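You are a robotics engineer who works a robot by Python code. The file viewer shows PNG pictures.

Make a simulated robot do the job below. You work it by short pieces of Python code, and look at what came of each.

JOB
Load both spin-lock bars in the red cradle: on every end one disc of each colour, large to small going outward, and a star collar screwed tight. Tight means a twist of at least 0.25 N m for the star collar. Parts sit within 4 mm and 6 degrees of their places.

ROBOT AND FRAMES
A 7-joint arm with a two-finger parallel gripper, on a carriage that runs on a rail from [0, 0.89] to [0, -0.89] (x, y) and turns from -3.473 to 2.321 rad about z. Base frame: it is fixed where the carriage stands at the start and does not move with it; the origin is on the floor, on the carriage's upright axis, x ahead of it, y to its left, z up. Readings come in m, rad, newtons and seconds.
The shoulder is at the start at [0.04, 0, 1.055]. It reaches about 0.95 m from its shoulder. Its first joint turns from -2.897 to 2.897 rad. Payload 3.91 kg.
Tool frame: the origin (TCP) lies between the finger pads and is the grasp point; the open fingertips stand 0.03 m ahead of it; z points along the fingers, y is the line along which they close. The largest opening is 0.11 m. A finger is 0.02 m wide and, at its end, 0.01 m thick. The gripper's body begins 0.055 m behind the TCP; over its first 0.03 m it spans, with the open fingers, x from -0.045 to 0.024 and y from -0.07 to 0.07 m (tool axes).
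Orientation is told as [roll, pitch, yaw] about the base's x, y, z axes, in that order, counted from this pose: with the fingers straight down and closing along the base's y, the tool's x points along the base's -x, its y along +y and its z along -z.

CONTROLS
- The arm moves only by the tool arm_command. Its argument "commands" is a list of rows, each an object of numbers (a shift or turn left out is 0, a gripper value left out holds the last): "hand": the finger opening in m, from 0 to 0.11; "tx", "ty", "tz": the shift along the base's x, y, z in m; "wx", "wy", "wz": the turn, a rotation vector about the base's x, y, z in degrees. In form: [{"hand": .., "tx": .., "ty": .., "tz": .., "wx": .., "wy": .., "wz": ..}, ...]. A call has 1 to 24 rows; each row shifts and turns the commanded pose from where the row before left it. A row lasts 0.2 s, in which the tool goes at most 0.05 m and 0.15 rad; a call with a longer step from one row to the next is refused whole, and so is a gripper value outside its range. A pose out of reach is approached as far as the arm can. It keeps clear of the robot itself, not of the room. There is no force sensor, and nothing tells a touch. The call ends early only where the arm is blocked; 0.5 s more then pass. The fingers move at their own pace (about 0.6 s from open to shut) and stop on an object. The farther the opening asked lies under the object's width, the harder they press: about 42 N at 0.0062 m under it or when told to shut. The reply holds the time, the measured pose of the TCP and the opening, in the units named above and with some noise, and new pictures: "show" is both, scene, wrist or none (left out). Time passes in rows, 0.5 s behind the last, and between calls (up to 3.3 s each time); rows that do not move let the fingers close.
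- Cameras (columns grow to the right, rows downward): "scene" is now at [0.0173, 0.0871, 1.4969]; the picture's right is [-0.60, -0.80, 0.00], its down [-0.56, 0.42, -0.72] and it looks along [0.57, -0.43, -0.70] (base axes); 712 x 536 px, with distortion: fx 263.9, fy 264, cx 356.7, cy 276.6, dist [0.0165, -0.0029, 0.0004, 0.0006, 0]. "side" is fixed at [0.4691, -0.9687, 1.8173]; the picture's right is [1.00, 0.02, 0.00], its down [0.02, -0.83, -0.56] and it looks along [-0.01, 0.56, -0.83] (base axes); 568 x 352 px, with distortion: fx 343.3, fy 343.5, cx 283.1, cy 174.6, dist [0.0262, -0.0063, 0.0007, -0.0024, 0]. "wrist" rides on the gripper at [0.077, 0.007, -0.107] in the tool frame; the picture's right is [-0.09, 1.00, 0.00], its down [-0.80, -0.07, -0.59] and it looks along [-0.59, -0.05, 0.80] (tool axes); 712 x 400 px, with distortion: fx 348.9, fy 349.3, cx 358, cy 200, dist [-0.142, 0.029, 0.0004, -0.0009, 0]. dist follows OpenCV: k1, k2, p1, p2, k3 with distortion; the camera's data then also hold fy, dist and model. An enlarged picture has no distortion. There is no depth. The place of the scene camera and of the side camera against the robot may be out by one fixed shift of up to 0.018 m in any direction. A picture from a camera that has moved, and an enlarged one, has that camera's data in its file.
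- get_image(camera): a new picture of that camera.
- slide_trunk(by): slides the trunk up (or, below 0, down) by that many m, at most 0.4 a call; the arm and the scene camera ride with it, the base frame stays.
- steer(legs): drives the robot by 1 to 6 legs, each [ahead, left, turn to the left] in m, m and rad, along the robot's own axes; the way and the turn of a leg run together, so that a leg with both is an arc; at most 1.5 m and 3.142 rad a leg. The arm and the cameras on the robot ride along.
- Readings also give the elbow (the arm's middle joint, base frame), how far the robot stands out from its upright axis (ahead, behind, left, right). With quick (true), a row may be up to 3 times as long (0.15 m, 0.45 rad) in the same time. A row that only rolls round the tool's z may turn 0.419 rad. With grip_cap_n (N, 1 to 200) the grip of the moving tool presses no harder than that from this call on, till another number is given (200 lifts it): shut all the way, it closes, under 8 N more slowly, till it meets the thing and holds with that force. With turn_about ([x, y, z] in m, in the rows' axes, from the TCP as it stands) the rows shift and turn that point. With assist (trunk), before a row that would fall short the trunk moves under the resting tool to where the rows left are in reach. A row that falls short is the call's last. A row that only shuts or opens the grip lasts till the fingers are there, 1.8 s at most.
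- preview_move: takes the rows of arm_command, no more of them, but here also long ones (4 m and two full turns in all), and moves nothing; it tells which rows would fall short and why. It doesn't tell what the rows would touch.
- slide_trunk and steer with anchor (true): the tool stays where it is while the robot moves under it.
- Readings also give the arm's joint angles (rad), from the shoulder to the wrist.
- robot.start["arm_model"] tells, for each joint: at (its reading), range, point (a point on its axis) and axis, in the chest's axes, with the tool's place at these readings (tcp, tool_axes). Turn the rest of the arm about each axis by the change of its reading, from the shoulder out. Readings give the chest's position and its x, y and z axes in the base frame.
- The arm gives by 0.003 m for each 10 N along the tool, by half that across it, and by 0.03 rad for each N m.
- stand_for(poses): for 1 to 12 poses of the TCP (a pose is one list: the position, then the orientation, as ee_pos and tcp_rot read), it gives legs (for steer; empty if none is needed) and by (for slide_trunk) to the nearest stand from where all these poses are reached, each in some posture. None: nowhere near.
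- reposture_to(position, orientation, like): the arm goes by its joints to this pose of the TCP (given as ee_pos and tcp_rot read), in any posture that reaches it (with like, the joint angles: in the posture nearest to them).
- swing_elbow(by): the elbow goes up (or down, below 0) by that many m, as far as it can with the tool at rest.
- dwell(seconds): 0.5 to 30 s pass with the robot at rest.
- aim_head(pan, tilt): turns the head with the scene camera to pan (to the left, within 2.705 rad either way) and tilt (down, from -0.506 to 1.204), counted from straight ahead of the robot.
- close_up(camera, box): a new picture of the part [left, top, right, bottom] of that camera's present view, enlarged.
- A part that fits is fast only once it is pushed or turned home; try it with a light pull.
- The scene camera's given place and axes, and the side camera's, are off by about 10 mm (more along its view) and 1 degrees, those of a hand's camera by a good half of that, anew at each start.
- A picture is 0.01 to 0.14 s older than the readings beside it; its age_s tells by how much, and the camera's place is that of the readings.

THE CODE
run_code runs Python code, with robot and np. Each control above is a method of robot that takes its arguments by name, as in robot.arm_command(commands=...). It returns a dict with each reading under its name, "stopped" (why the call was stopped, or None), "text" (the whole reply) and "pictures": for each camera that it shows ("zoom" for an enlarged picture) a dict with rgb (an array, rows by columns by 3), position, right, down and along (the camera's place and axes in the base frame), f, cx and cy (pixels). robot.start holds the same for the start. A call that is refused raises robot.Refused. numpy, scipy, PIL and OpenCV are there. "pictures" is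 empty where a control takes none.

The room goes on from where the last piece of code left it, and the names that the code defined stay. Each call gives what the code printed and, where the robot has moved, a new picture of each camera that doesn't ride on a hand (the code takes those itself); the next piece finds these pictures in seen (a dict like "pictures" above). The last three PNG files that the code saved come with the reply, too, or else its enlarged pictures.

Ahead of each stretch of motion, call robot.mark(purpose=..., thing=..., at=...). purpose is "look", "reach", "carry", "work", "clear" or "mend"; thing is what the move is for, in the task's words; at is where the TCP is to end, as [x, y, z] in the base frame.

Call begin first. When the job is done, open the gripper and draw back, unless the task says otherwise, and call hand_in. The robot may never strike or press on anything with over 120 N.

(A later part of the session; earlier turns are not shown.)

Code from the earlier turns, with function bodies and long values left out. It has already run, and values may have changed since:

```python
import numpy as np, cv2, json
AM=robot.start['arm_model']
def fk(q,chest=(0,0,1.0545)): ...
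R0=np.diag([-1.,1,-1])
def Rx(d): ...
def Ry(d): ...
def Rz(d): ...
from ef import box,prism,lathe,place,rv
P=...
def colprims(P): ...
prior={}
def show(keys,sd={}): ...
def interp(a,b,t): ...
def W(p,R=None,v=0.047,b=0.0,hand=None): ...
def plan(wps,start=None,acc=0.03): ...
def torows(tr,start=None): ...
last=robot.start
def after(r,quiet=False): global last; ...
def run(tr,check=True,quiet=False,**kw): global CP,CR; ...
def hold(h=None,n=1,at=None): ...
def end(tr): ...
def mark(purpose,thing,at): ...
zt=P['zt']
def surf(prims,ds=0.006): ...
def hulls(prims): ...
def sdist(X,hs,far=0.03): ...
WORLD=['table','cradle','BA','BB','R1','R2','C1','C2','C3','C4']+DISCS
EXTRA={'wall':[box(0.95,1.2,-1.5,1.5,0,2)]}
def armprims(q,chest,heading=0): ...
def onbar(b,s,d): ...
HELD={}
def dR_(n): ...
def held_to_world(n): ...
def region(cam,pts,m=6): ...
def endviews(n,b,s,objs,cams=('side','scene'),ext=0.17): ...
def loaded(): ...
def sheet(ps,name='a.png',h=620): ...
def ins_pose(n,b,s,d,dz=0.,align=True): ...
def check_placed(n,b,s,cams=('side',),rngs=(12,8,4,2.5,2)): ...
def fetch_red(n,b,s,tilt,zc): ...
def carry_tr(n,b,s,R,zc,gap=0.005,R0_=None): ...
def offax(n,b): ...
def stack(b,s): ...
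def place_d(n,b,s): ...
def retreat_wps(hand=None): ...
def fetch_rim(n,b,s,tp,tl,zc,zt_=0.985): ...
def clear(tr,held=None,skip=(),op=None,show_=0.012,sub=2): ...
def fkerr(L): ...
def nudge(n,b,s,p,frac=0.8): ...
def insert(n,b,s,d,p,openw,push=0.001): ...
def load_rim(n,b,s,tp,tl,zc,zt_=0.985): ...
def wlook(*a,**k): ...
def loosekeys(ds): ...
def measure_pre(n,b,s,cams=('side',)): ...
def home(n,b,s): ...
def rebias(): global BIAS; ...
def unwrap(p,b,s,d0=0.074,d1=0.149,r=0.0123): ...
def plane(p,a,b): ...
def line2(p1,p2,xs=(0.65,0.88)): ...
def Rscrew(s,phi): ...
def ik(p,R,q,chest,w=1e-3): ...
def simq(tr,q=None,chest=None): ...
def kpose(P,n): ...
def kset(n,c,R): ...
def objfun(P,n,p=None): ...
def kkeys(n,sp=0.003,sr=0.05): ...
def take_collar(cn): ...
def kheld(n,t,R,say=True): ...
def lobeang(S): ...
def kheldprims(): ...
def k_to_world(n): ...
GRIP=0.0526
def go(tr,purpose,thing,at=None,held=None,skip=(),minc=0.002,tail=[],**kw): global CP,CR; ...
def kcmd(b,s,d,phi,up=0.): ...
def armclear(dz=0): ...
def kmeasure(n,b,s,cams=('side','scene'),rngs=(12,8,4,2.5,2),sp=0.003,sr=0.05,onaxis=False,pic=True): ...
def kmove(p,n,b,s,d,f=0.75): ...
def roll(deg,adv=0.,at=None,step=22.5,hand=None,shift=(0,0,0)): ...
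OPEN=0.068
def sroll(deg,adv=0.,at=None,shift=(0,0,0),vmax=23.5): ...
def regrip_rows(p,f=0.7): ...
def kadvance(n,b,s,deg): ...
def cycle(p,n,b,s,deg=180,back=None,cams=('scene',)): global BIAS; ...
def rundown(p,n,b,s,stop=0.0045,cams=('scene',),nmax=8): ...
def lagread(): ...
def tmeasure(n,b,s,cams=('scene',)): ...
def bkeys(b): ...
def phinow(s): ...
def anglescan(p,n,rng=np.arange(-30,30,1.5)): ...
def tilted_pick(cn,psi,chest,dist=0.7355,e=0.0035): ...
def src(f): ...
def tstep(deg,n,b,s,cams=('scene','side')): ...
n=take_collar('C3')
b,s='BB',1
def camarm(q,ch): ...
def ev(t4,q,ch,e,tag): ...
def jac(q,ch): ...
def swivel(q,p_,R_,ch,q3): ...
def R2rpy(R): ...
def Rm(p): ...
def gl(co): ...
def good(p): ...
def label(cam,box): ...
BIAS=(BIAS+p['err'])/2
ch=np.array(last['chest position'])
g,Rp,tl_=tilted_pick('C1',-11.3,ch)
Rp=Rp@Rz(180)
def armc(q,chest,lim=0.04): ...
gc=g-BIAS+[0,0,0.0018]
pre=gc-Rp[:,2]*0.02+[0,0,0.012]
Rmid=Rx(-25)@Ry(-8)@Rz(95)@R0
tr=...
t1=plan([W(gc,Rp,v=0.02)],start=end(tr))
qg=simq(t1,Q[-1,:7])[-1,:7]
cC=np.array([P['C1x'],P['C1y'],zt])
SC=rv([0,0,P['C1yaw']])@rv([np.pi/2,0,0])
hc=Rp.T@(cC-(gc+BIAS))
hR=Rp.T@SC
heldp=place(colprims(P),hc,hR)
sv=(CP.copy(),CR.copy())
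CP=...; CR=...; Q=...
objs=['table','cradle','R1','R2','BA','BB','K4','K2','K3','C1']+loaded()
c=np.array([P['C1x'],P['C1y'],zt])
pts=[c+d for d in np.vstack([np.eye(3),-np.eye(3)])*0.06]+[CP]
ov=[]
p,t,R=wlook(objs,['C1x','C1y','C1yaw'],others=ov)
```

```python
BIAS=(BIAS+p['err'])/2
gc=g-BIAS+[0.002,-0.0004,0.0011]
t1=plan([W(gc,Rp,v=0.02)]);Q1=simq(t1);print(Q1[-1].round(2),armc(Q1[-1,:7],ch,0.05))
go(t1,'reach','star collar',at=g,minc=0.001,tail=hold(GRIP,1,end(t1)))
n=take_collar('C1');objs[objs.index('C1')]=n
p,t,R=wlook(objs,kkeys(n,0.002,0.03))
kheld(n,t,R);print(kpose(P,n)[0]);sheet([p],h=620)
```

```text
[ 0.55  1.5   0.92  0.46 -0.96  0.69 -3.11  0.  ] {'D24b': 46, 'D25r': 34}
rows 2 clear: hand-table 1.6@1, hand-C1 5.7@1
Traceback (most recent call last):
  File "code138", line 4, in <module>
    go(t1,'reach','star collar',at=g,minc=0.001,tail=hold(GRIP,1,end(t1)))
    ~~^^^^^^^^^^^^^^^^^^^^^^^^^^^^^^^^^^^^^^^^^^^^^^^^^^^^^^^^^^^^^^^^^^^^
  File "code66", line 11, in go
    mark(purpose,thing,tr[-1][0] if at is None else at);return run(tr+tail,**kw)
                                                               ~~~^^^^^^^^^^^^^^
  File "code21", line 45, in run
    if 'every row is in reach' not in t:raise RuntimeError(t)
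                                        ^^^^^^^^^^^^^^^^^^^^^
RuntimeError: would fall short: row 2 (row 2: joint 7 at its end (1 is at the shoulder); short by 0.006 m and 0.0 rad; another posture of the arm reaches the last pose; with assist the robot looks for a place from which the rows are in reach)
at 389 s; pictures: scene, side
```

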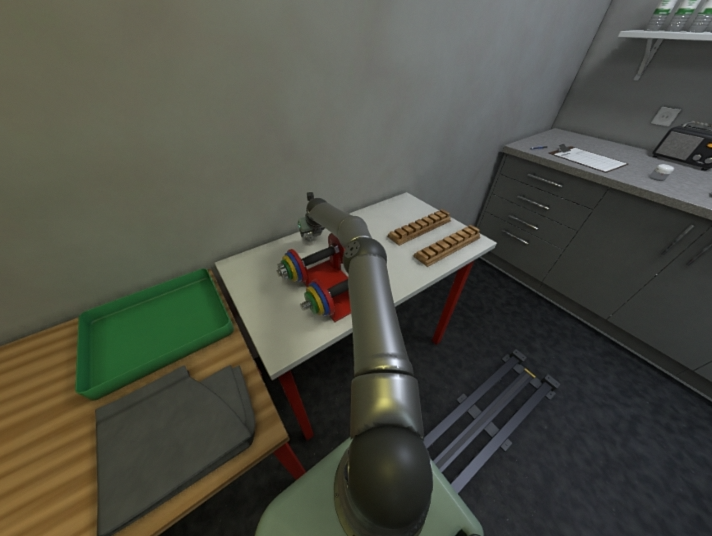

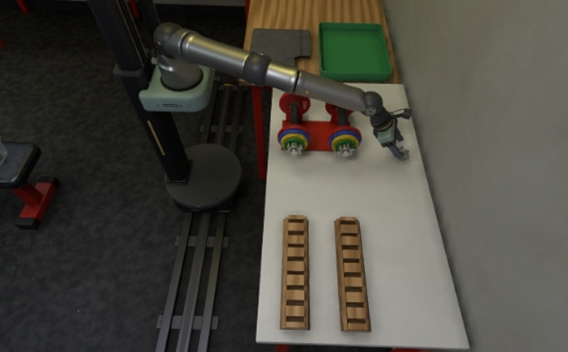

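```python
print([ (j['range']) for j in (AM['joints'] if 'joints' in AM else [])], last['joint angles'])
cL_=np.array([P['C1x'],P['C1y'],zt+0.0095])
for dyaw in(-8,-4,0,4):
  for tilt in(38.5,41,44):
    R_=Rz(-11.4+dyaw)@Ry(-tilt)@R0@Rz(180)
    low=0.01*np.sin(np.radians(tilt))
    # fingertip centre: its lower corner 1.7 mm over the table, lobe centre 4 mm inside the tip
    zc=zt+0.0017+low;h=Rz(-11.4+dyaw)@[1,0,0];dz=zc-cL_[2];u=(0.004+dz*np.cos(np.radians(tilt)))/np.sin(np.radians(tilt))
    tip=cL_+h*u+[0,0,dz];g_=tip-R_[:,2]*0.03
    t1=plan([W(g_-BIAS,R_,v=0.02)]);Q1=simq(t1)
    txt=robot.preview_move(commands=torows(t1))['text']
    print(dyaw,tilt,(R_.T@(cL_-g_)*1000).round(1),Q1[-1,:7].round(2),armc(Q1[-1,:7],ch,0.035),txt[:60])
```

```text
[] [0.637, 1.386, 0.883, 0.67, -0.979, 0.656, -3.009]
-8 38.5 [-2.5 -0.  26. ] [ 0.51  1.47  0.8   0.49 -1.01  0.68 -2.86] {} every row is in reach
-8 41 [-2.7 -0.  26. ] [ 0.54  1.43  0.76  0.61 -1.05  0.59 -2.76] {} every row is in reach
-8 44 [-2.9 -0.  26. ] [ 0.56  1.39  0.69  0.7  -1.09  0.48 -2.65] {} every row is in reach
-4 38.5 [-2.5  0.  26. ] [ 0.53  1.48  0.86  0.48 -0.99  0.68 -2.98] {} every row is in reach
-4 41 [-2.7  0.  26. ] [ 0.57  1.44  0.82  0.6  -1.02  0.59 -2.89] {} every row is in reach
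-4 44 [-2.9 -0.  26. ] [ 0.59  1.41  0.76  0.7  -1.06  0.48 -2.79] {'D25r': 31} every row is in reach
0 38.5 [-2.5 -0.  26. ] [ 0.54  1.5   0.92  0.46 -0.96  0.69 -3.11] {'D25r': 34} would fall short: row 2 (row 2: joint 7 at its end (1 is at 
0 41 [-2.7  0.  26. ] [ 0.59  1.46  0.88  0.58 -0.99  0.6  -3.03] {'D25r': 29} every row is in reach
0 44 [-2.9  0.  26. ] [ 0.62  1.43  0.84  0.68 -1.03  0.49 -2.94] {'D25r': 22} every row is in reach
4 38.5 [-2.5 -0.  26. ] [ 0.55  1.52  0.98  0.41 -0.93  0.72 -3.25] {'D25r': 27} would fall short: row 1, 2 (row 1: joint 7 at its end (1 is 
4 41 [-2.7 -0.  26. ] [ 0.6   1.49  0.95  0.55 -0.96  0.62 -3.18] {'D24b': 35, 'D25r': 21} would fall short: row 2 (row 2: joint 7 at its end (1 is at 
4 44 [-2.9  0.  26. ] [ 0.64  1.46  0.92  0.66 -0.99  0.52 -3.11] {'D24b': 28, 'D25r': 14} would fall short: row 3 (row 3: joint 7 at its end (1 is at
at 389 s; pictures: scene, side
```

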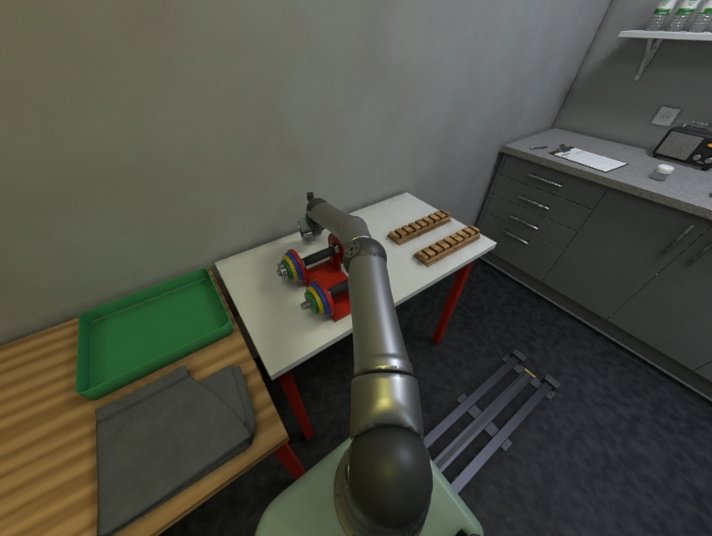

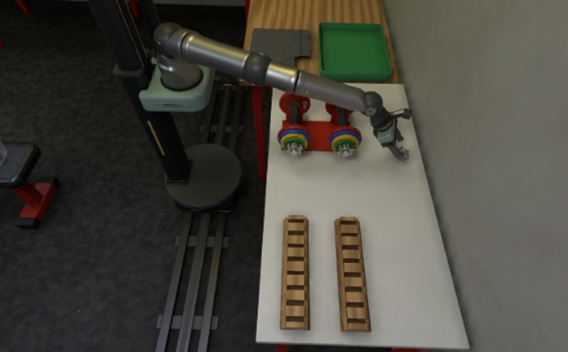

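```python
dyaw,tilt=-3,40.5
Rp=Rz(-11.4+dyaw)@Ry(-tilt)@R0@Rz(180)
zc=zt+0.0017+0.01*np.sin(np.radians(tilt));h=Rz(-11.4+dyaw)@[1,0,0];dz=zc-cL_[2];u=(0.004+dz*np.cos(np.radians(tilt)))/np.sin(np.radians(tilt))
g=cL_+h*u+[0,0,dz]-Rp[:,2]*0.03
t1=plan([W(g-BIAS,Rp,v=0.02)])
go(t1,'reach','star collar',at=g,minc=0.001,tail=hold(GRIP,1,end(t1)))
n=take_collar('C1');objs[objs.index('C1')]=n
p,t,R=wlook(objs,kkeys(n,0.002,0.05))
kheld(n,t,R);print(kpose(P,n));sheet([p],h=620)
```

```text
rows 2 clear: hand-table 1.7@1, hand-C1 5.3@1
t 391.0 cmd [ 0.8518 -0.1929  0.849 ] err mm [-1.1 -5.5  0.4] mrad [10.3  0.3 -1.8] open 0.0573 q [ 0.57  1.46  0.85  0.55 -0.99  0.62 -2.97] 
W204 n 560 med|r| 0.16; 
tool err mm [-1.6 -3.1  0.6] mrad [ 3.2  0.  -5.9]
collar in hand mm [-9.3 -0.2 34.1] axis [-0.647  0.002  0.763] lobe angle -3.2
(array([ 0.8648, -0.1996,  0.8177]), array([[-0.1836, -0.0028, -0.983 ],
       [-0.983 , -0.0008,  0.1836],
       [-0.0013,  1.    , -0.0026]]))
at 391 s; pictures: scene, side, a.png
```

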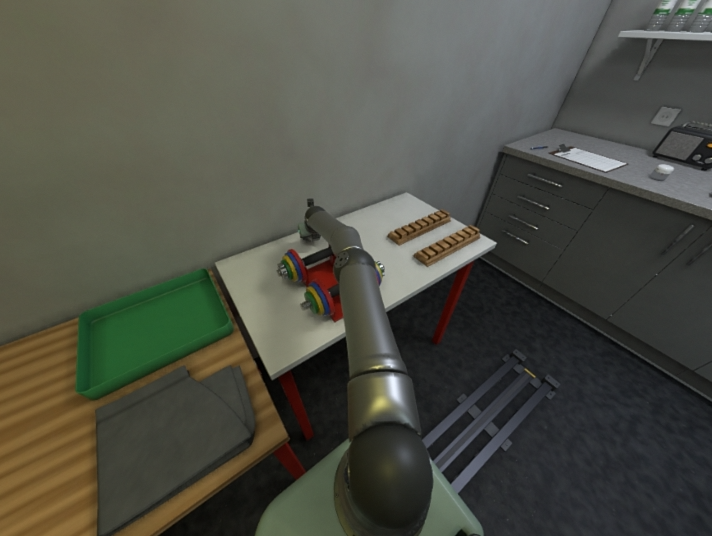

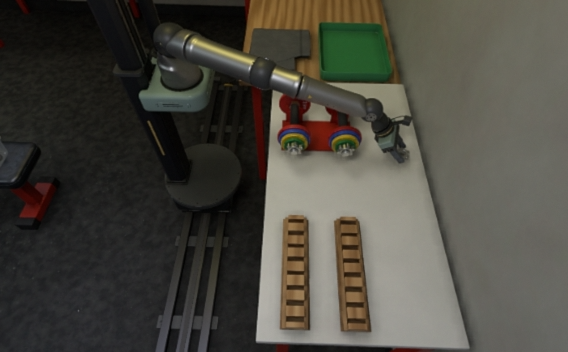

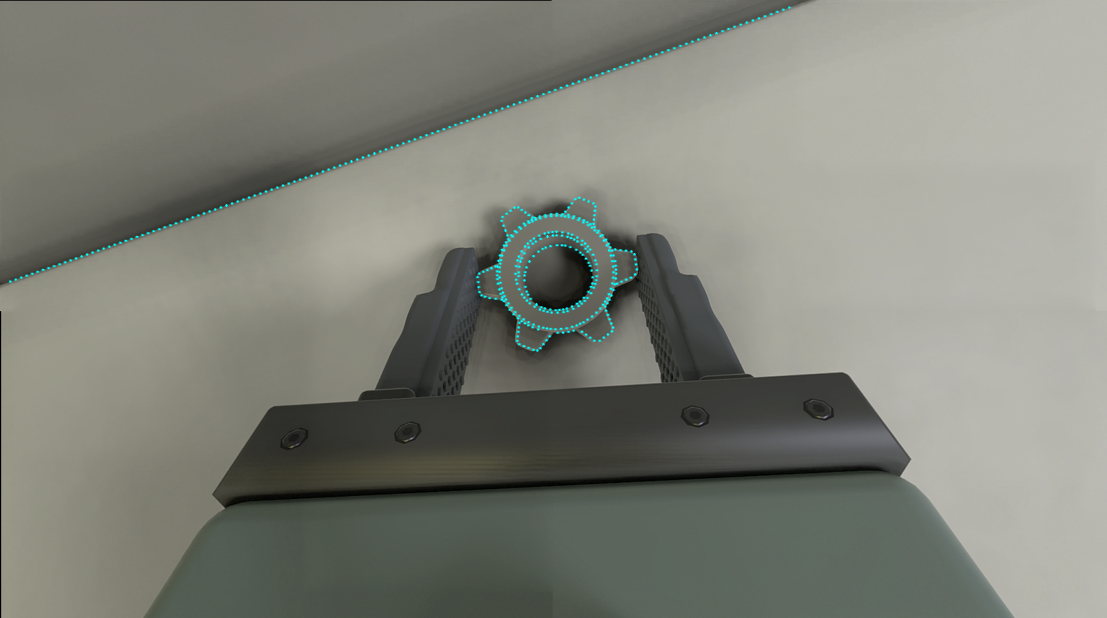

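```python
BIAS=(BIAS+p['err'])/2
hc=HELD['c'].copy();heldp=kheldprims();sv=(CP.copy(),CR.copy());Hs=dict(HELD);HELD.update(c=np.array([0,0,0.0335]))
for sx,sy,yaw in((0.74,0.11,-4),(0.74,0.11,-20),(0.74,0.11,-35),(0.72,0.11,-64),(0.72,0.11,10)):
    Rt=Rz(yaw)@Ry(-40.3)@R0@Rz(180);Rv=Rz(yaw+184)@R0
    sd_=np.array([sx,sy,zt+0.001])-Rt@hc-BIAS
    wp=[W(CP+[-0.008,0.02,0.045],CR,b=0.03),W([0.805,0.07,0.905],interp((CP,CR),(CP,Rt),0.6)[1],b=0.08),W(sd_+[0.004,-0.002,0.03],Rt,b=0.02),W(sd_,Rt,v=0.015)]
    t2=plan(wp);clear(t2,heldp,skip=[n],op=0.057,show_=0.025)
    gv=np.array([sx,sy,zt+0.0335])-BIAS;t3=plan([W(gv,Rv)],start=end(t2))
    e=kcmd('BA',1,P['bL']+0.003,-90);e0=kcmd('BA',1,P['bL']+0.03,-90)
    t4=plan([W(gv+[-0.01,0,0.05],Rv,b=0.04),W(e0[0]+[0.004,0,0.008],e0[1],b=0.02),W(*e,v=0.02)],start=(gv,Rv))
    Q2=simq(t2+t3);print(yaw,len(t2),Q2[[len(t2)-1,-1],:7].round(2).tolist(),'minq7 %.2f'%Q2[:,6].min(),[armc(q_[:7],ch,0.03) for q_ in Q2[:len(t2):3]])
    Q=ev(t4,Q2[-1,:7],ch,e,yaw);print('minq7 %.2f'%Q[:,6].min())
HELD.update(Hs)
```

```text
rows 11 clear: held-table 1.0@10, hand-table 3.7@10, hand-D22r 24.2@4
-4 11 [[0.15, 0.88, 0.28, 1.65, -1.96, 0.25, -1.24], [0.26, 1.25, 0.76, 0.88, -0.76, 1.23, -2.81]] minq7 -2.88 [{}, {}, {}, {}]
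-4 14 [[-0.24, 0.99, 0.17, 1.87, -1.28, 1.8, -1.8], [-0.51, 0.99, -0.15, 1.87, -1.13, 1.58, 1.26]] maxJ6 1.82 cam -8 cam on way 17
minq7 -2.80
rows 11 clear: held-table 1.0@10, hand-table 3.7@10
-20 11 [[0.02, 0.89, 0.2, 1.6, -1.64, 0.41, -1.24], [0.26, 1.24, 0.73, 0.88, -0.74, 1.23, -2.54]] minq7 -2.88 [{}, {}, {}, {}]
-20 14 [[-0.23, 0.99, 0.19, 1.87, -1.29, 1.81, -1.8], [-0.49, 0.99, -0.13, 1.87, -1.14, 1.59, 1.26]] maxJ6 1.83 cam -9 cam on way 17
minq7 -2.53
rows 11 clear: held-table 1.0@10, hand-table 3.7@10
-35 11 [[-0.02, 0.94, 0.23, 1.51, -1.43, 0.63, -1.23], [0.25, 1.24, 0.71, 0.88, -0.72, 1.22, -2.29]] minq7 -2.88 [{}, {}, {}, {}]
-35 14 [[-0.21, 0.99, 0.21, 1.87, -1.3, 1.82, -1.79], [-0.47, 0.98, -0.1, 1.87, -1.15, 1.61, 1.27]] maxJ6 1.84 cam -10 cam on way 17
minq7 -2.28
rows 11 clear: held-table 1.0@10, hand-table 3.7@10, hand-tray 15.8@10
-64 11 [[-0.09, 1.04, 0.26, 1.29, -1.16, 1.02, -1.07], [0.28, 1.17, 0.67, 1.03, -0.68, 1.14, -1.75]] minq7 -2.87 [{}, {}, {}, {}]
-64 16 [[-0.17, 1.0, 0.25, 1.87, -1.32, 1.85, -1.78], [-0.41, 0.98, -0.04, 1.87, -1.18, 1.65, 1.29]] maxJ6 1.87 cam -13 cam on way 16
minq7 -1.82
rows 11 clear: held-table 1.0@10, hand-table 3.7@10, hand-BB 9.9@9, hand-K3 16.7@8, hand-D22r 23.8@4
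10 11 [[0.45, 0.93, 0.6, 1.73, -2.08, 0.25, -1.53], [-0.34, 1.17, -0.69, 1.03, -2.44, -1.15, -0.55]] minq7 -2.88 [{}, {}, {}, {}]
10 14 [[-1.31, 1.75, -1.31, 1.87, -3.02, -0.97, 0.23], [-1.28, 2.43, -1.88, 1.87, -2.22, -1.34, 2.7]] maxJ6 -0.91 cam 13 cam on way 17
minq7 -0.55
at 391 s; pictures: none, as the robot has not moved
```

```python
sx,sy,yaw=0.738,0.11,-20
Rt=Rz(yaw)@Ry(-40.3)@R0@Rz(180)
sd_=np.array([sx,sy,zt+0.0015])-Rt@HELD['c']-BIAS
t2=plan([W(CP+[-0.008,0.02,0.045],CR,b=0.03),W([0.805,0.07,0.905],interp((CP,CR),(CP,Rt),0.6)[1],b=0.08),W(sd_+[0.004,-0.002,0.03],Rt,b=0.02),W(sd_,Rt,v=0.015)])
go(t2,'carry','star collar',held=kheldprims(),skip=[n],minc=0.0005)
k_to_world(n)
c=kpose(P,n)[0];pts=[c+d for d in np.vstack([np.eye(3),-np.eye(3)])*0.06]+[onbar('BB',1,0.05)];ov=[]
for cam in('side','scene'):
    o=region(cam,pts,1)
    if o is not None:o.update(objs=objs,occ=['hand','arm'],name=cam);ov.append(o)
p,t,R=wlook(objs,kkeys(n,0.003,0.05),others=ov)
kheld(n,t,R);print(kpose(P,n));sheet([p]+ov,h=520)
```

```text
rows 11 clear: held-table 1.5@10, hand-table 4.2@10
t 393.7 cmd [0.7254 0.118  0.8513] err mm [-0.2 -4.3 -0.6] mrad [ 3.7 -1.  -1.3] open 0.0573 q [ 0.06  0.89  0.22  1.61 -1.66  0.42 -1.23] 
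W205 n 952 med|r| 0.30; side n 568 med|r| 0.25; sC206 n 109 med|r| 0.27; 
tool err mm [-0.6 -4.9 -0.7] mrad [ 3.  -0.6 -3.1]
collar in hand mm [-9.2 -0.2 34.2] axis [-0.644  0.003  0.765] lobe angle -3.2
(array([0.7391, 0.1082, 0.8185]), array([[-0.2779, -0.003 , -0.9606],
       [-0.9606,  0.0006,  0.2779],
       [-0.0002,  1.    , -0.0031]]))
at 394 s; pictures: scene, side, a.png
```

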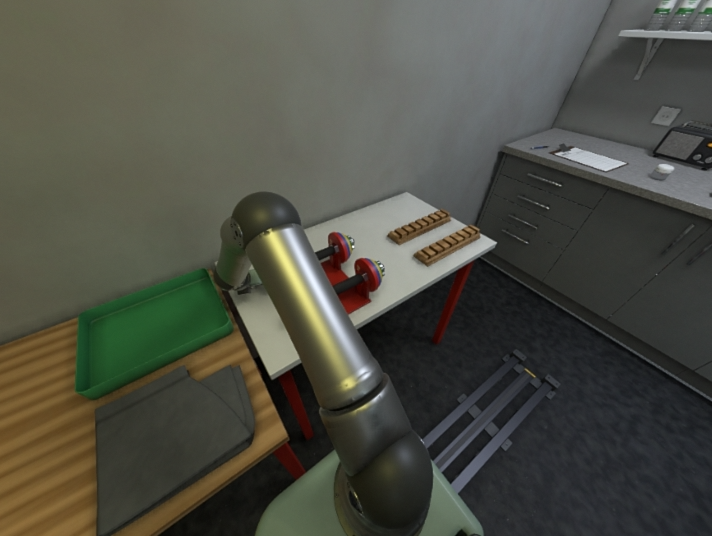

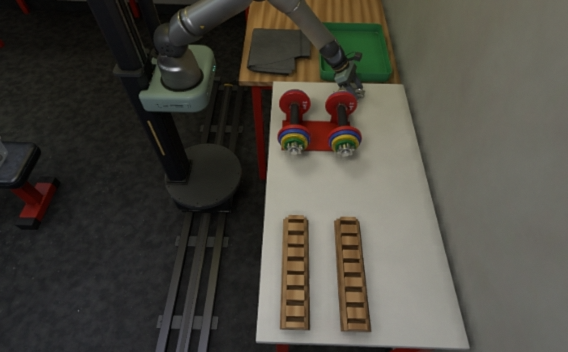

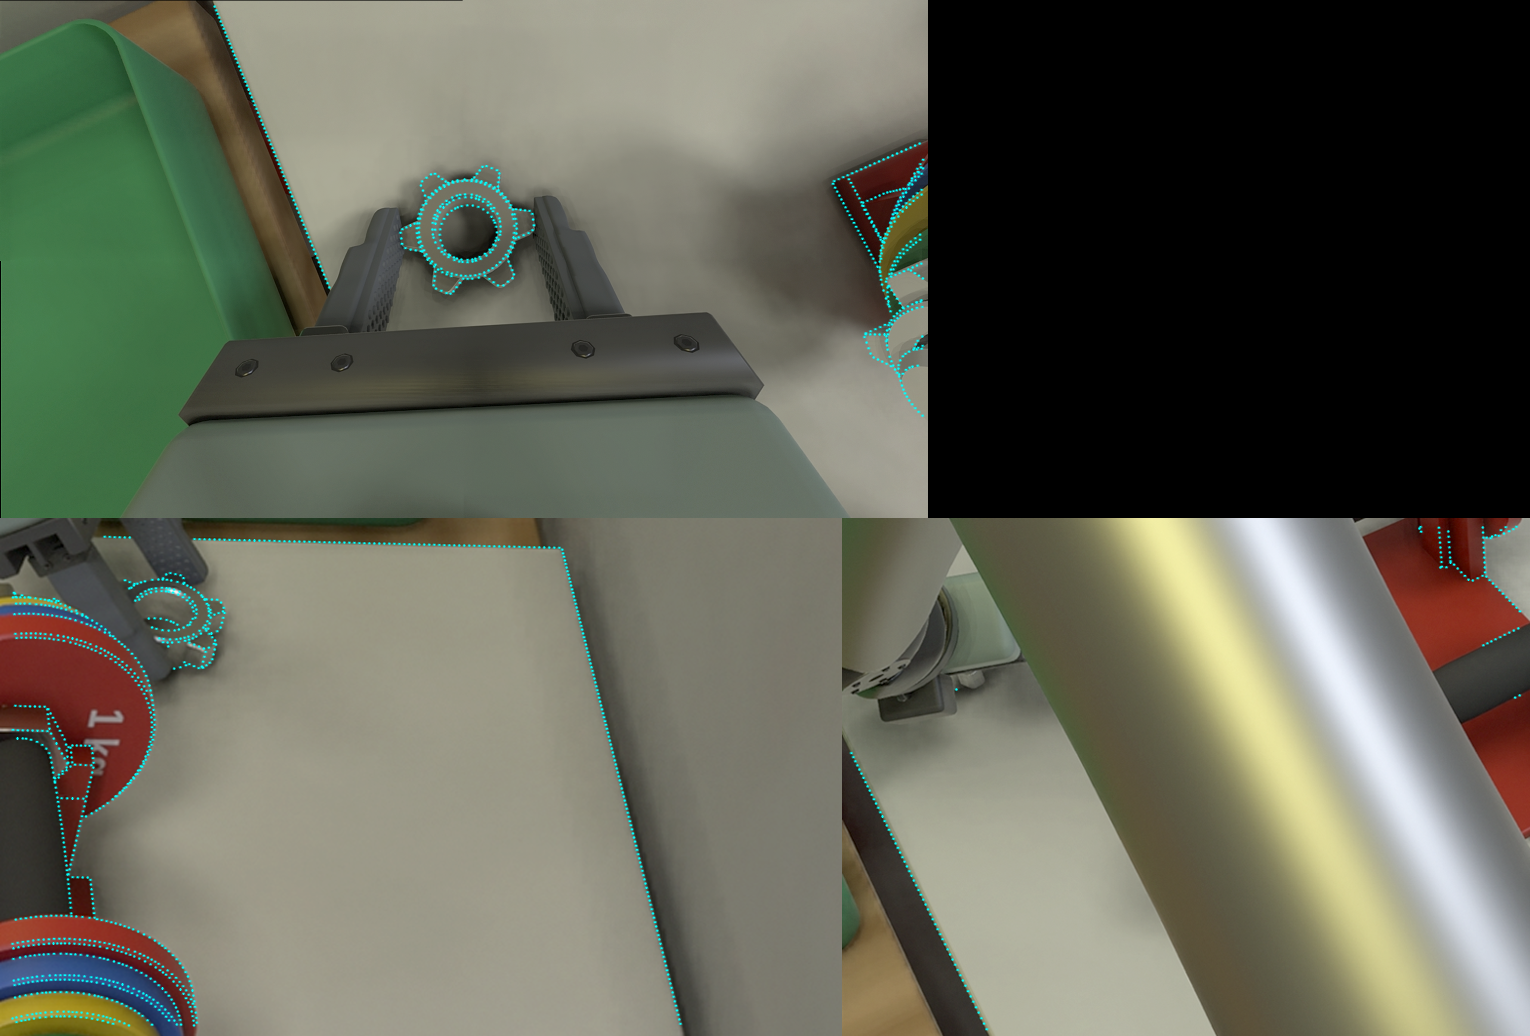

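```python
BIAS=(BIAS+p['err'])/2
c,S=kpose(P,n);a=(CP,CR);kset(n,[c[0],c[1],zt],S)
cy=np.degrees(np.arctan2(-S[1,0],-S[0,0]))-90;print(cy)
gv=np.array([c[0],c[1],zt+0.0338])-BIAS;Rv=Rz(cy+180)@R0
mid=interp(a,(gv,Rv),0.5)
tb=plan([W(mid[0]+[0,0,0.004],mid[1],b=0.01),W(gv,Rv)],start=a)
mark('carry','star collar',CP);run(hold(0.068,1))
go(tb,'reach','star collar',minc=0.0005)
qn=np.array(last['joint angles']);print('elbow',last['elbow'])
e=kcmd('BA',1,P['bL']+0.003,-90)
HELD.update(c=np.array([0,0,0.0335]))
e=kcmd('BA',1,P['bL']+0.003,-90);e0=kcmd('BA',1,P['bL']+0.03,-90)
t4=plan([W(gv+[-0.01,0,0.05],Rv,b=0.04),W(e0[0]+[0.004,0,0.008],e0[1],b=0.02),W(*e,v=0.02)],start=(gv,Rv))
for q3 in(0.35,0.25,0.15,0.0):
    q_=swivel(qn,gv,Rv,ch,q3);print(q3,q_.round(2),'elbow rise %.4f'%(fk(q_,ch)[2][3,2]-fk(qn,ch)[2][3,2]));Q=ev(t4,q_,ch,e,q3);print('   minq7',Q[:,6].min().round(2),fk(Q[len(t4)+8,:7],ch)[2][3])
```

```text
-16.13613681342126
t 394.2 cmd [0.7254 0.118  0.8513] err mm [ 1.1 -4.8  0.4] mrad [ 3.7 -1.  -1.3] open 0.0684 q [ 0.06  0.89  0.22  1.61 -1.66  0.42 -1.24] 
rows 7 clear: hand-table 3.6@0, hand-K1 5.0@0
t 396.1 cmd [0.7402 0.1122 0.8521] err mm [-1.3 -4.8 -0.8] mrad [ 7. -1. -4.] open 0.0684 q [ 0.28  1.24  0.74  0.9  -0.73  1.22 -2.54] 
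elbow [0.4011, 0.0219, 1.1547]
0.35 [ 0.12  1.16  0.35  0.89 -0.36  1.14 -2.68] elbow rise 0.0206
0.35 14 [[-0.55, 0.99, -0.21, 1.87, -1.1, 1.54, -1.9], [-0.96, 1.17, -0.72, 1.87, -0.76, 1.21, 0.99]] maxJ6 1.57 cam 12 cam on way 17
   minq7 -2.68 [0.2684 0.3772 1.1777]
0.25 [ 0.08  1.15  0.25  0.89 -0.26  1.13 -2.73] elbow rise 0.0237
0.25 14 [[-0.65, 1.01, -0.32, 1.87, -1.04, 1.47, -1.94], [-1.07, 1.28, -0.88, 1.87, -0.59, 1.1, 0.85]] maxJ6 1.50 cam 14 cam on way 18
   minq7 -2.72 [0.2431 0.4083 1.1409]
0.15 [ 0.04  1.14  0.15  0.89 -0.15  1.12 -2.77] elbow rise 0.0258
0.15 14 [[-0.74, 1.05, -0.43, 1.87, -0.97, 1.39, -1.99], [-1.17, 1.42, -1.03, 1.87, -0.39, 1.02, 0.67]] maxJ6 1.42 cam 16 cam on way 18
   minq7 -2.77 [0.2179 0.4317 1.0956]
0.0 [-0.02  1.14  0.    0.89 -0.    1.11 -2.84] elbow rise 0.0270
0.0 14 [[-0.87, 1.11, -0.61, 1.87, -0.85, 1.28, -2.08], [-1.27, 1.63, -1.22, 1.87, -0.06, 0.97, 0.39]] maxJ6 1.31 cam 17 cam on way 17
   minq7 -2.83 [0.1859 0.4472 1.0216]
at 396 s; pictures: scene, side
```

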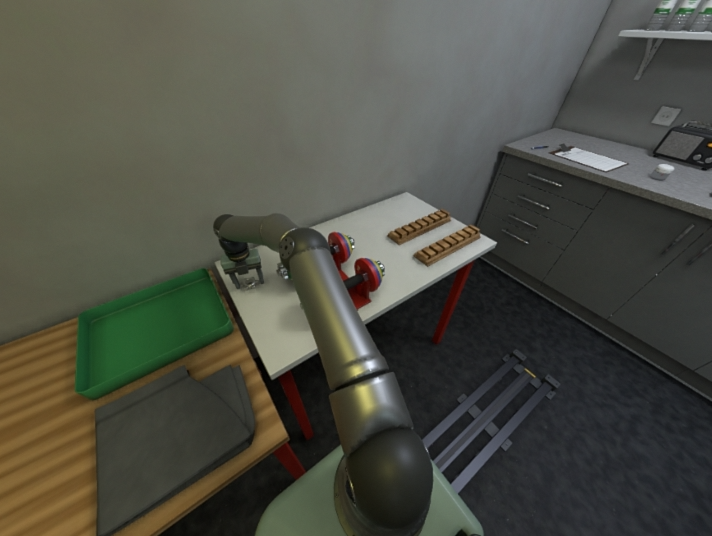

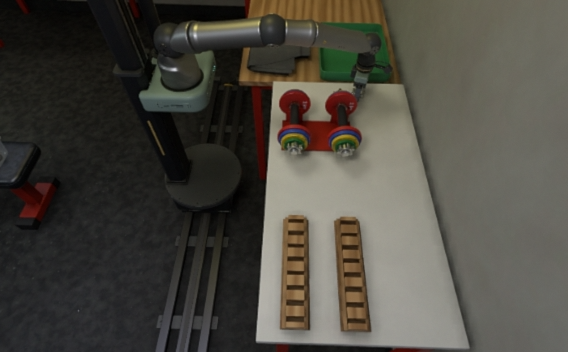

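```python
mark('reach','star collar',CP+BIAS)
r=robot.swing_elbow(by=0.026);after(r);print(r['elbow'])
p,t,R=wlook(objs,kkeys(n,0.002,0.03),sp=0.003,sr=0.008)
kheld(n,t,R);print(kpose(P,n)[0]);sheet([p],h=620)
```

```text
t 397.3 cmd [0.7402 0.1122 0.8521] err mm [-1.3 -5.  -1.3] mrad [ 4.5 -2.4 -5. ] open 0.0684 q [ 0.13  1.15  0.32  0.9  -0.32  1.13 -2.7 ] 
[0.3992, 0.0644, 1.1788]
W207 n 1231 med|r| 0.36; 
tool err mm [-0.2 -5.8 -0.1] mrad [ 2.8 -4.7 -6.2]
collar in hand mm [-0.8 -1.4 34.1] axis [0.002 0.01  1.   ] lobe angle 0.3
[0.7398 0.1081 0.8179]
at 397 s; pictures: scene, side, a.png
```

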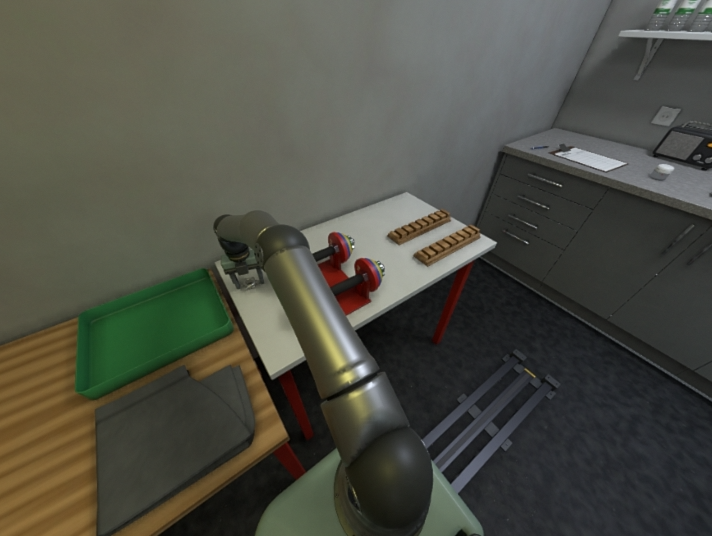

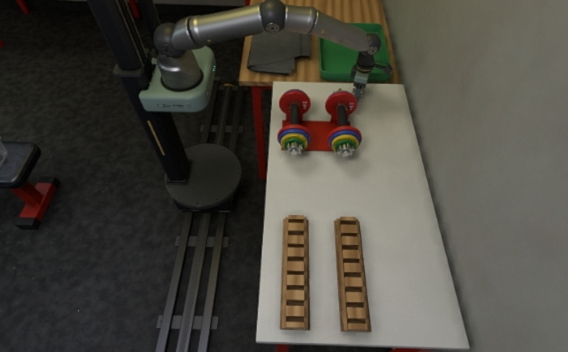

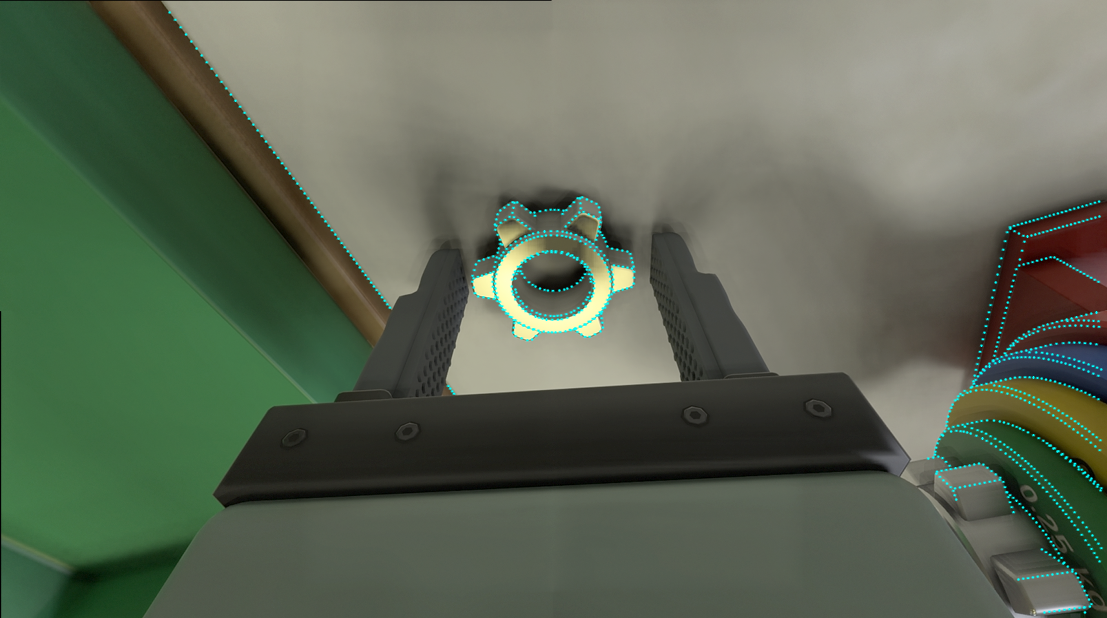

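```python
ee=CR@(HELD['c']-[0,-0.00015,0.0332])*0.8;a=(CP+ee,CR)
run([(a[0],a[1],None)]+hold(GRIP,1,a))
p,t,R=wlook(objs,kkeys(n,0.002,0.03),sp=0.003,sr=0.008);kheld(n,t,R);BIAS=(BIAS+2*p['err'])/3;print(BIAS)
b,s='BA',1
e=kcmd(b,s,P['bL']+0.004,-90);e0=kcmd(b,s,P['bL']+0.03,-90)
t4=plan([W(CP+[-0.01,0,0.05],CR,b=0.04),W(e0[0]+[0.004,0,0.008],e0[1],b=0.02),W(*e,v=0.02)])
clear(t4,kheldprims(),skip=[n],show_=0.03)
Q=ev(t4,np.array(last['joint angles']),ch,e,'');print([armc(q_[:7],ch,0.04) for q_ in Q[:len(t4):2]]);sheet([p],h=520)
```

```text
t 398.1 cmd [0.7399 0.1134 0.8514] err mm [-1.9 -3.7 -0.8] mrad [ 8.1 -4.4 -5. ] open 0.0574 q [ 0.13  1.15  0.32  0.91 -0.32  1.12 -2.7 ] 
W208 n 1212 med|r| 0.32; 
tool err mm [-0.7 -5.5 -0.2] mrad [ 2.8 -4.4 -6.1]
collar in hand mm [-0.5 -0.1 33.3] axis [0.005 0.009 1.   ] lobe angle 0.8
[-0.0008 -0.005  -0.0002]
rows 14 clear: held-BA 6.2@13, held-table 10.3@0, hand-table 13.7@0, hand-BA 18.5@13, hand-BB 24.3@5
 14 [[-0.58, 1.0, -0.24, 1.87, -1.08, 1.52, -1.91], [-1.0, 1.2, -0.77, 1.87, -0.71, 1.18, 0.94]] maxJ6 1.55 cam 13 cam on way 17
[{}, {}, {}, {}, {}, {}, {}]
at 398 s; pictures: scene, side, a.png
```

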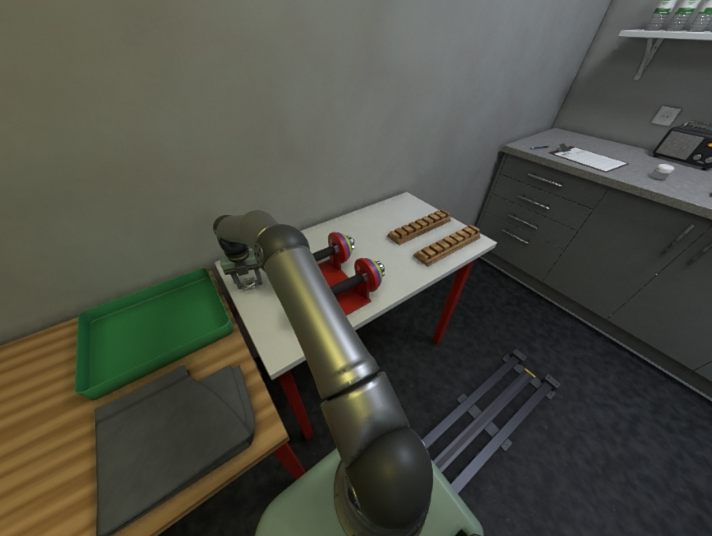

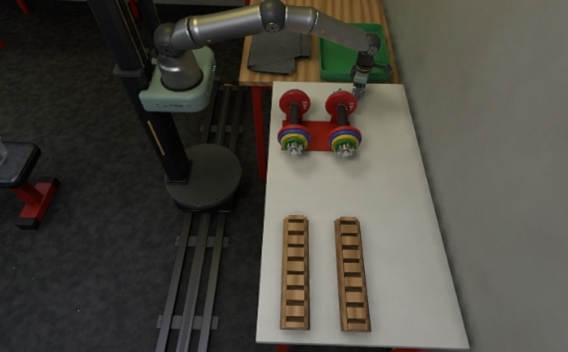

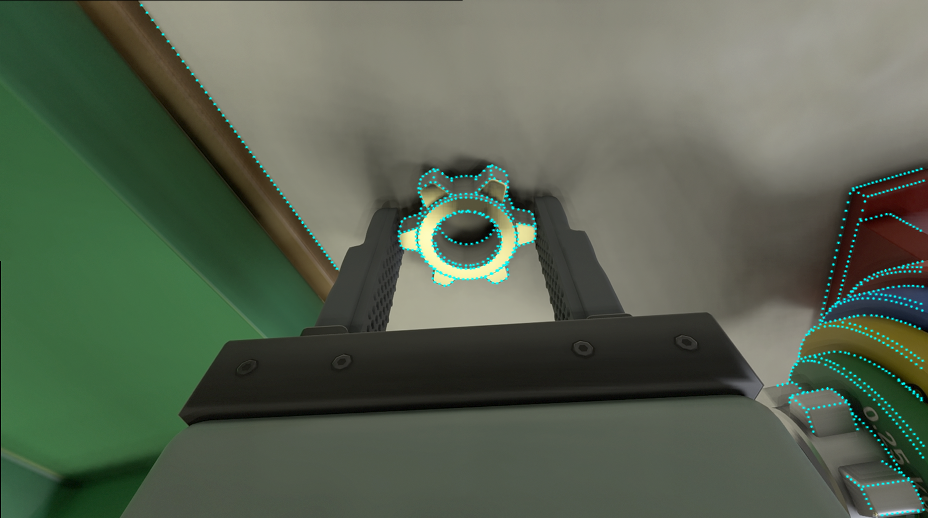

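```python
go(t4,'carry','star collar',held=kheldprims(),skip=[n])
k_to_world(n);P['BAr']=-0.0189;p=kmeasure(n,b,s,cams=('scene','side'));armclear();print([round(P[d+'y']-P[b+'y'],4) for d in stack(b,s)])
```

```text
rows 14 clear: held-BA 6.2@13, held-table 10.3@0
t 401.3 cmd [0.481  0.0707 0.9034] err mm [-0.3 -3.5  0.5] mrad [ 1.8 -1.   5.3] open 0.0574 q [-0.56  0.99 -0.22  1.88 -1.1   1.52 -1.9 ] 
W209 n 1928 med|r| 0.24; sC210 n 1017 med|r| 0.28; side n 969 med|r| 0.25; 
tool err mm [-0.7 -2.3 -1.6] mrad [ 5.3 -6.3  1.7]
collar: face at 0.1553 (-6.6 mm past the tip, 33.3 mm to the green disc) off axis [ 0.3 -0.  -1.6] tilt deg [ 0.3 -0.  -0.2] angle -89.2
collar in hand mm [-0.5 -0.1 33. ] axis [0.002 0.01  1.   ] lobe angle 0.4
BAx 0.4794, BAy -0.1199, BAyaw -0.0005
arm clear {'wood': 48}
[np.float64(0.0807), np.float64(0.0937), np.float64(0.1057), np.float64(0.1169)]
at 401 s; pictures: scene, side, a.png
```

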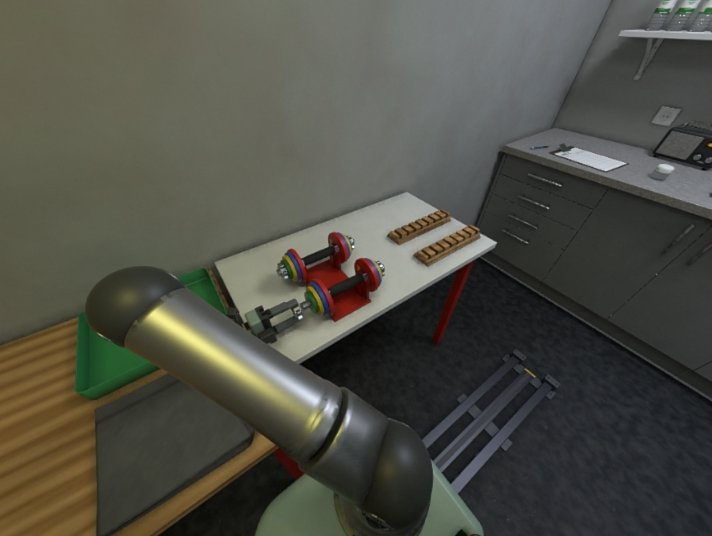

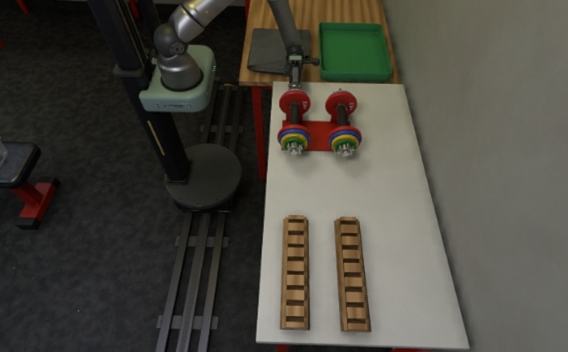

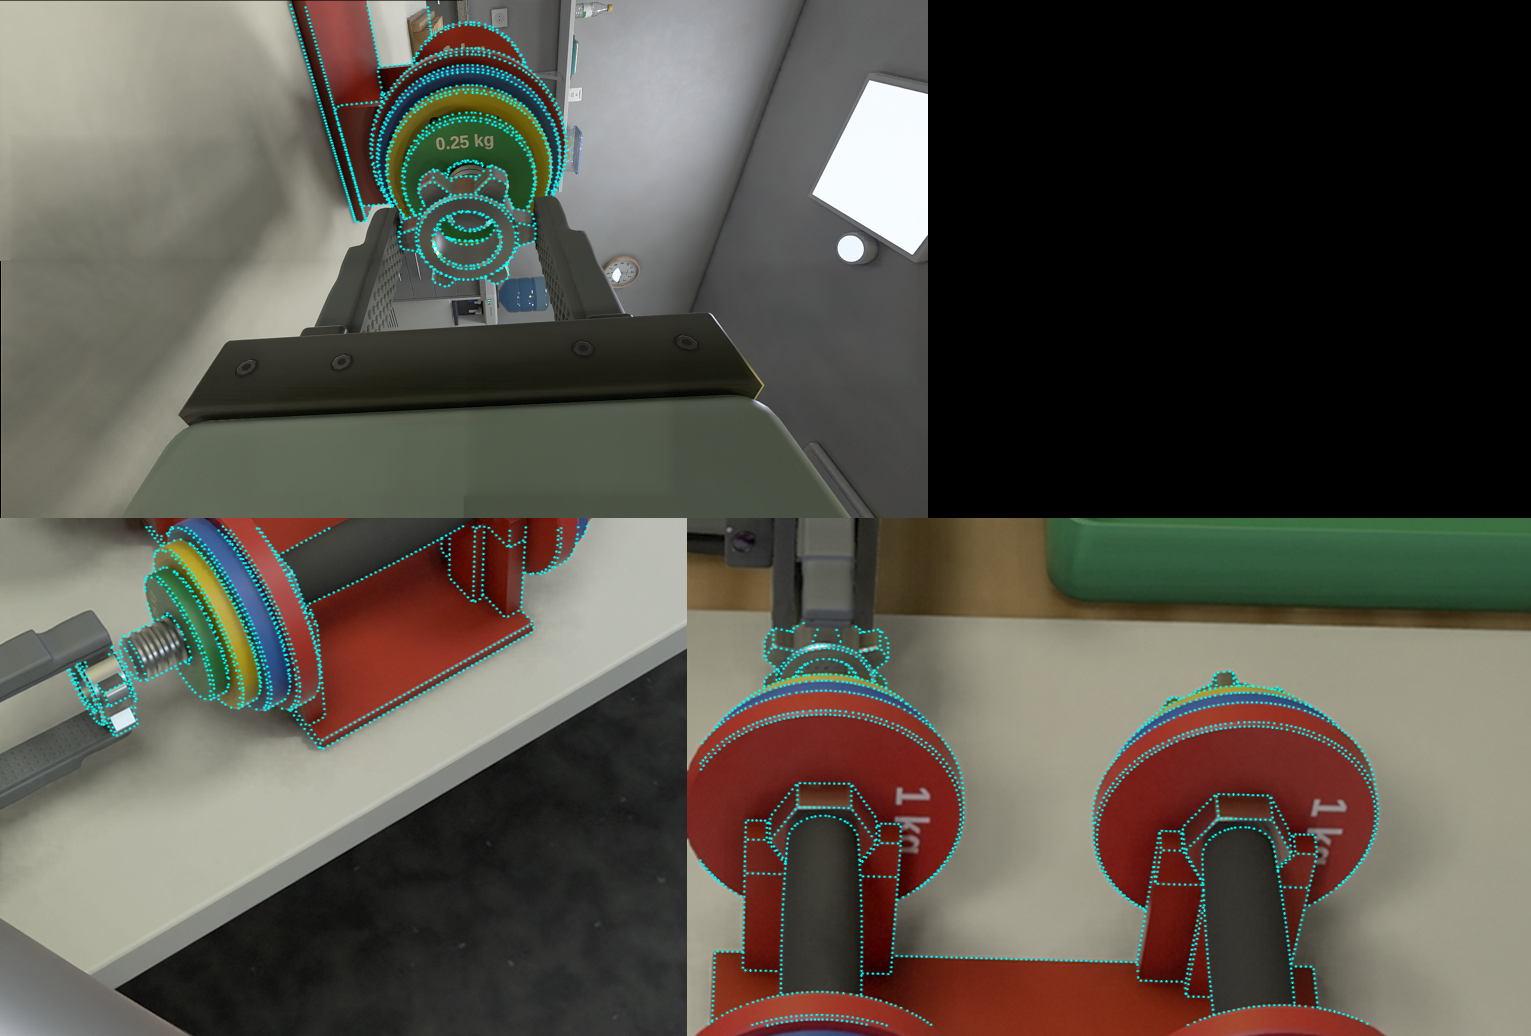

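```python
BIAS=(BIAS+p['err'])/2
dv=kmove(p,n,b,s,0.1420);print(dv)
lat=dv*[1,0,1];ax_=dv*[0,1,0]
tr=[(CP+lat+ax_*0.35,CR,None),(CP+lat+ax_*0.75,CR,None),(CP+dv,CR,None)]
mark('work','star collar',CP+dv);run(tr)
kset(n,onbar(b,s,0.145),CR@HELD['R']);p=kmeasure(n,b,s,cams=('scene','side'))
```

```text
[-0.0003 -0.013   0.0014]
t 402.2 cmd [0.4807 0.0578 0.9049] err mm [-2.  -0.5  0.5] mrad [ 3.8 -1.   5.3] open 0.0574 q [-0.55  0.98 -0.23  1.9  -1.11  1.51 -1.9 ] 
W211 n 1941 med|r| 0.25; sC212 n 982 med|r| 0.27; side n 946 med|r| 0.26; 
tool err mm [-0.7  0.5 -1.2] mrad [ 8.2 -3.4  2.7]
collar: face at 0.1449 (3.9 mm past the tip, 23.1 mm to the green disc) off axis [ 0.  -0.   0.2] tilt deg [ 0.  -0.  -0.1] angle -89.5
collar in hand mm [-0.5 -0.1 33. ] axis [0.    0.009 1.   ] lobe angle 0.3
BAx 0.4795, BAy -0.1196, BAyaw -0.0004
at 402 s; pictures: scene, side, a.png
```

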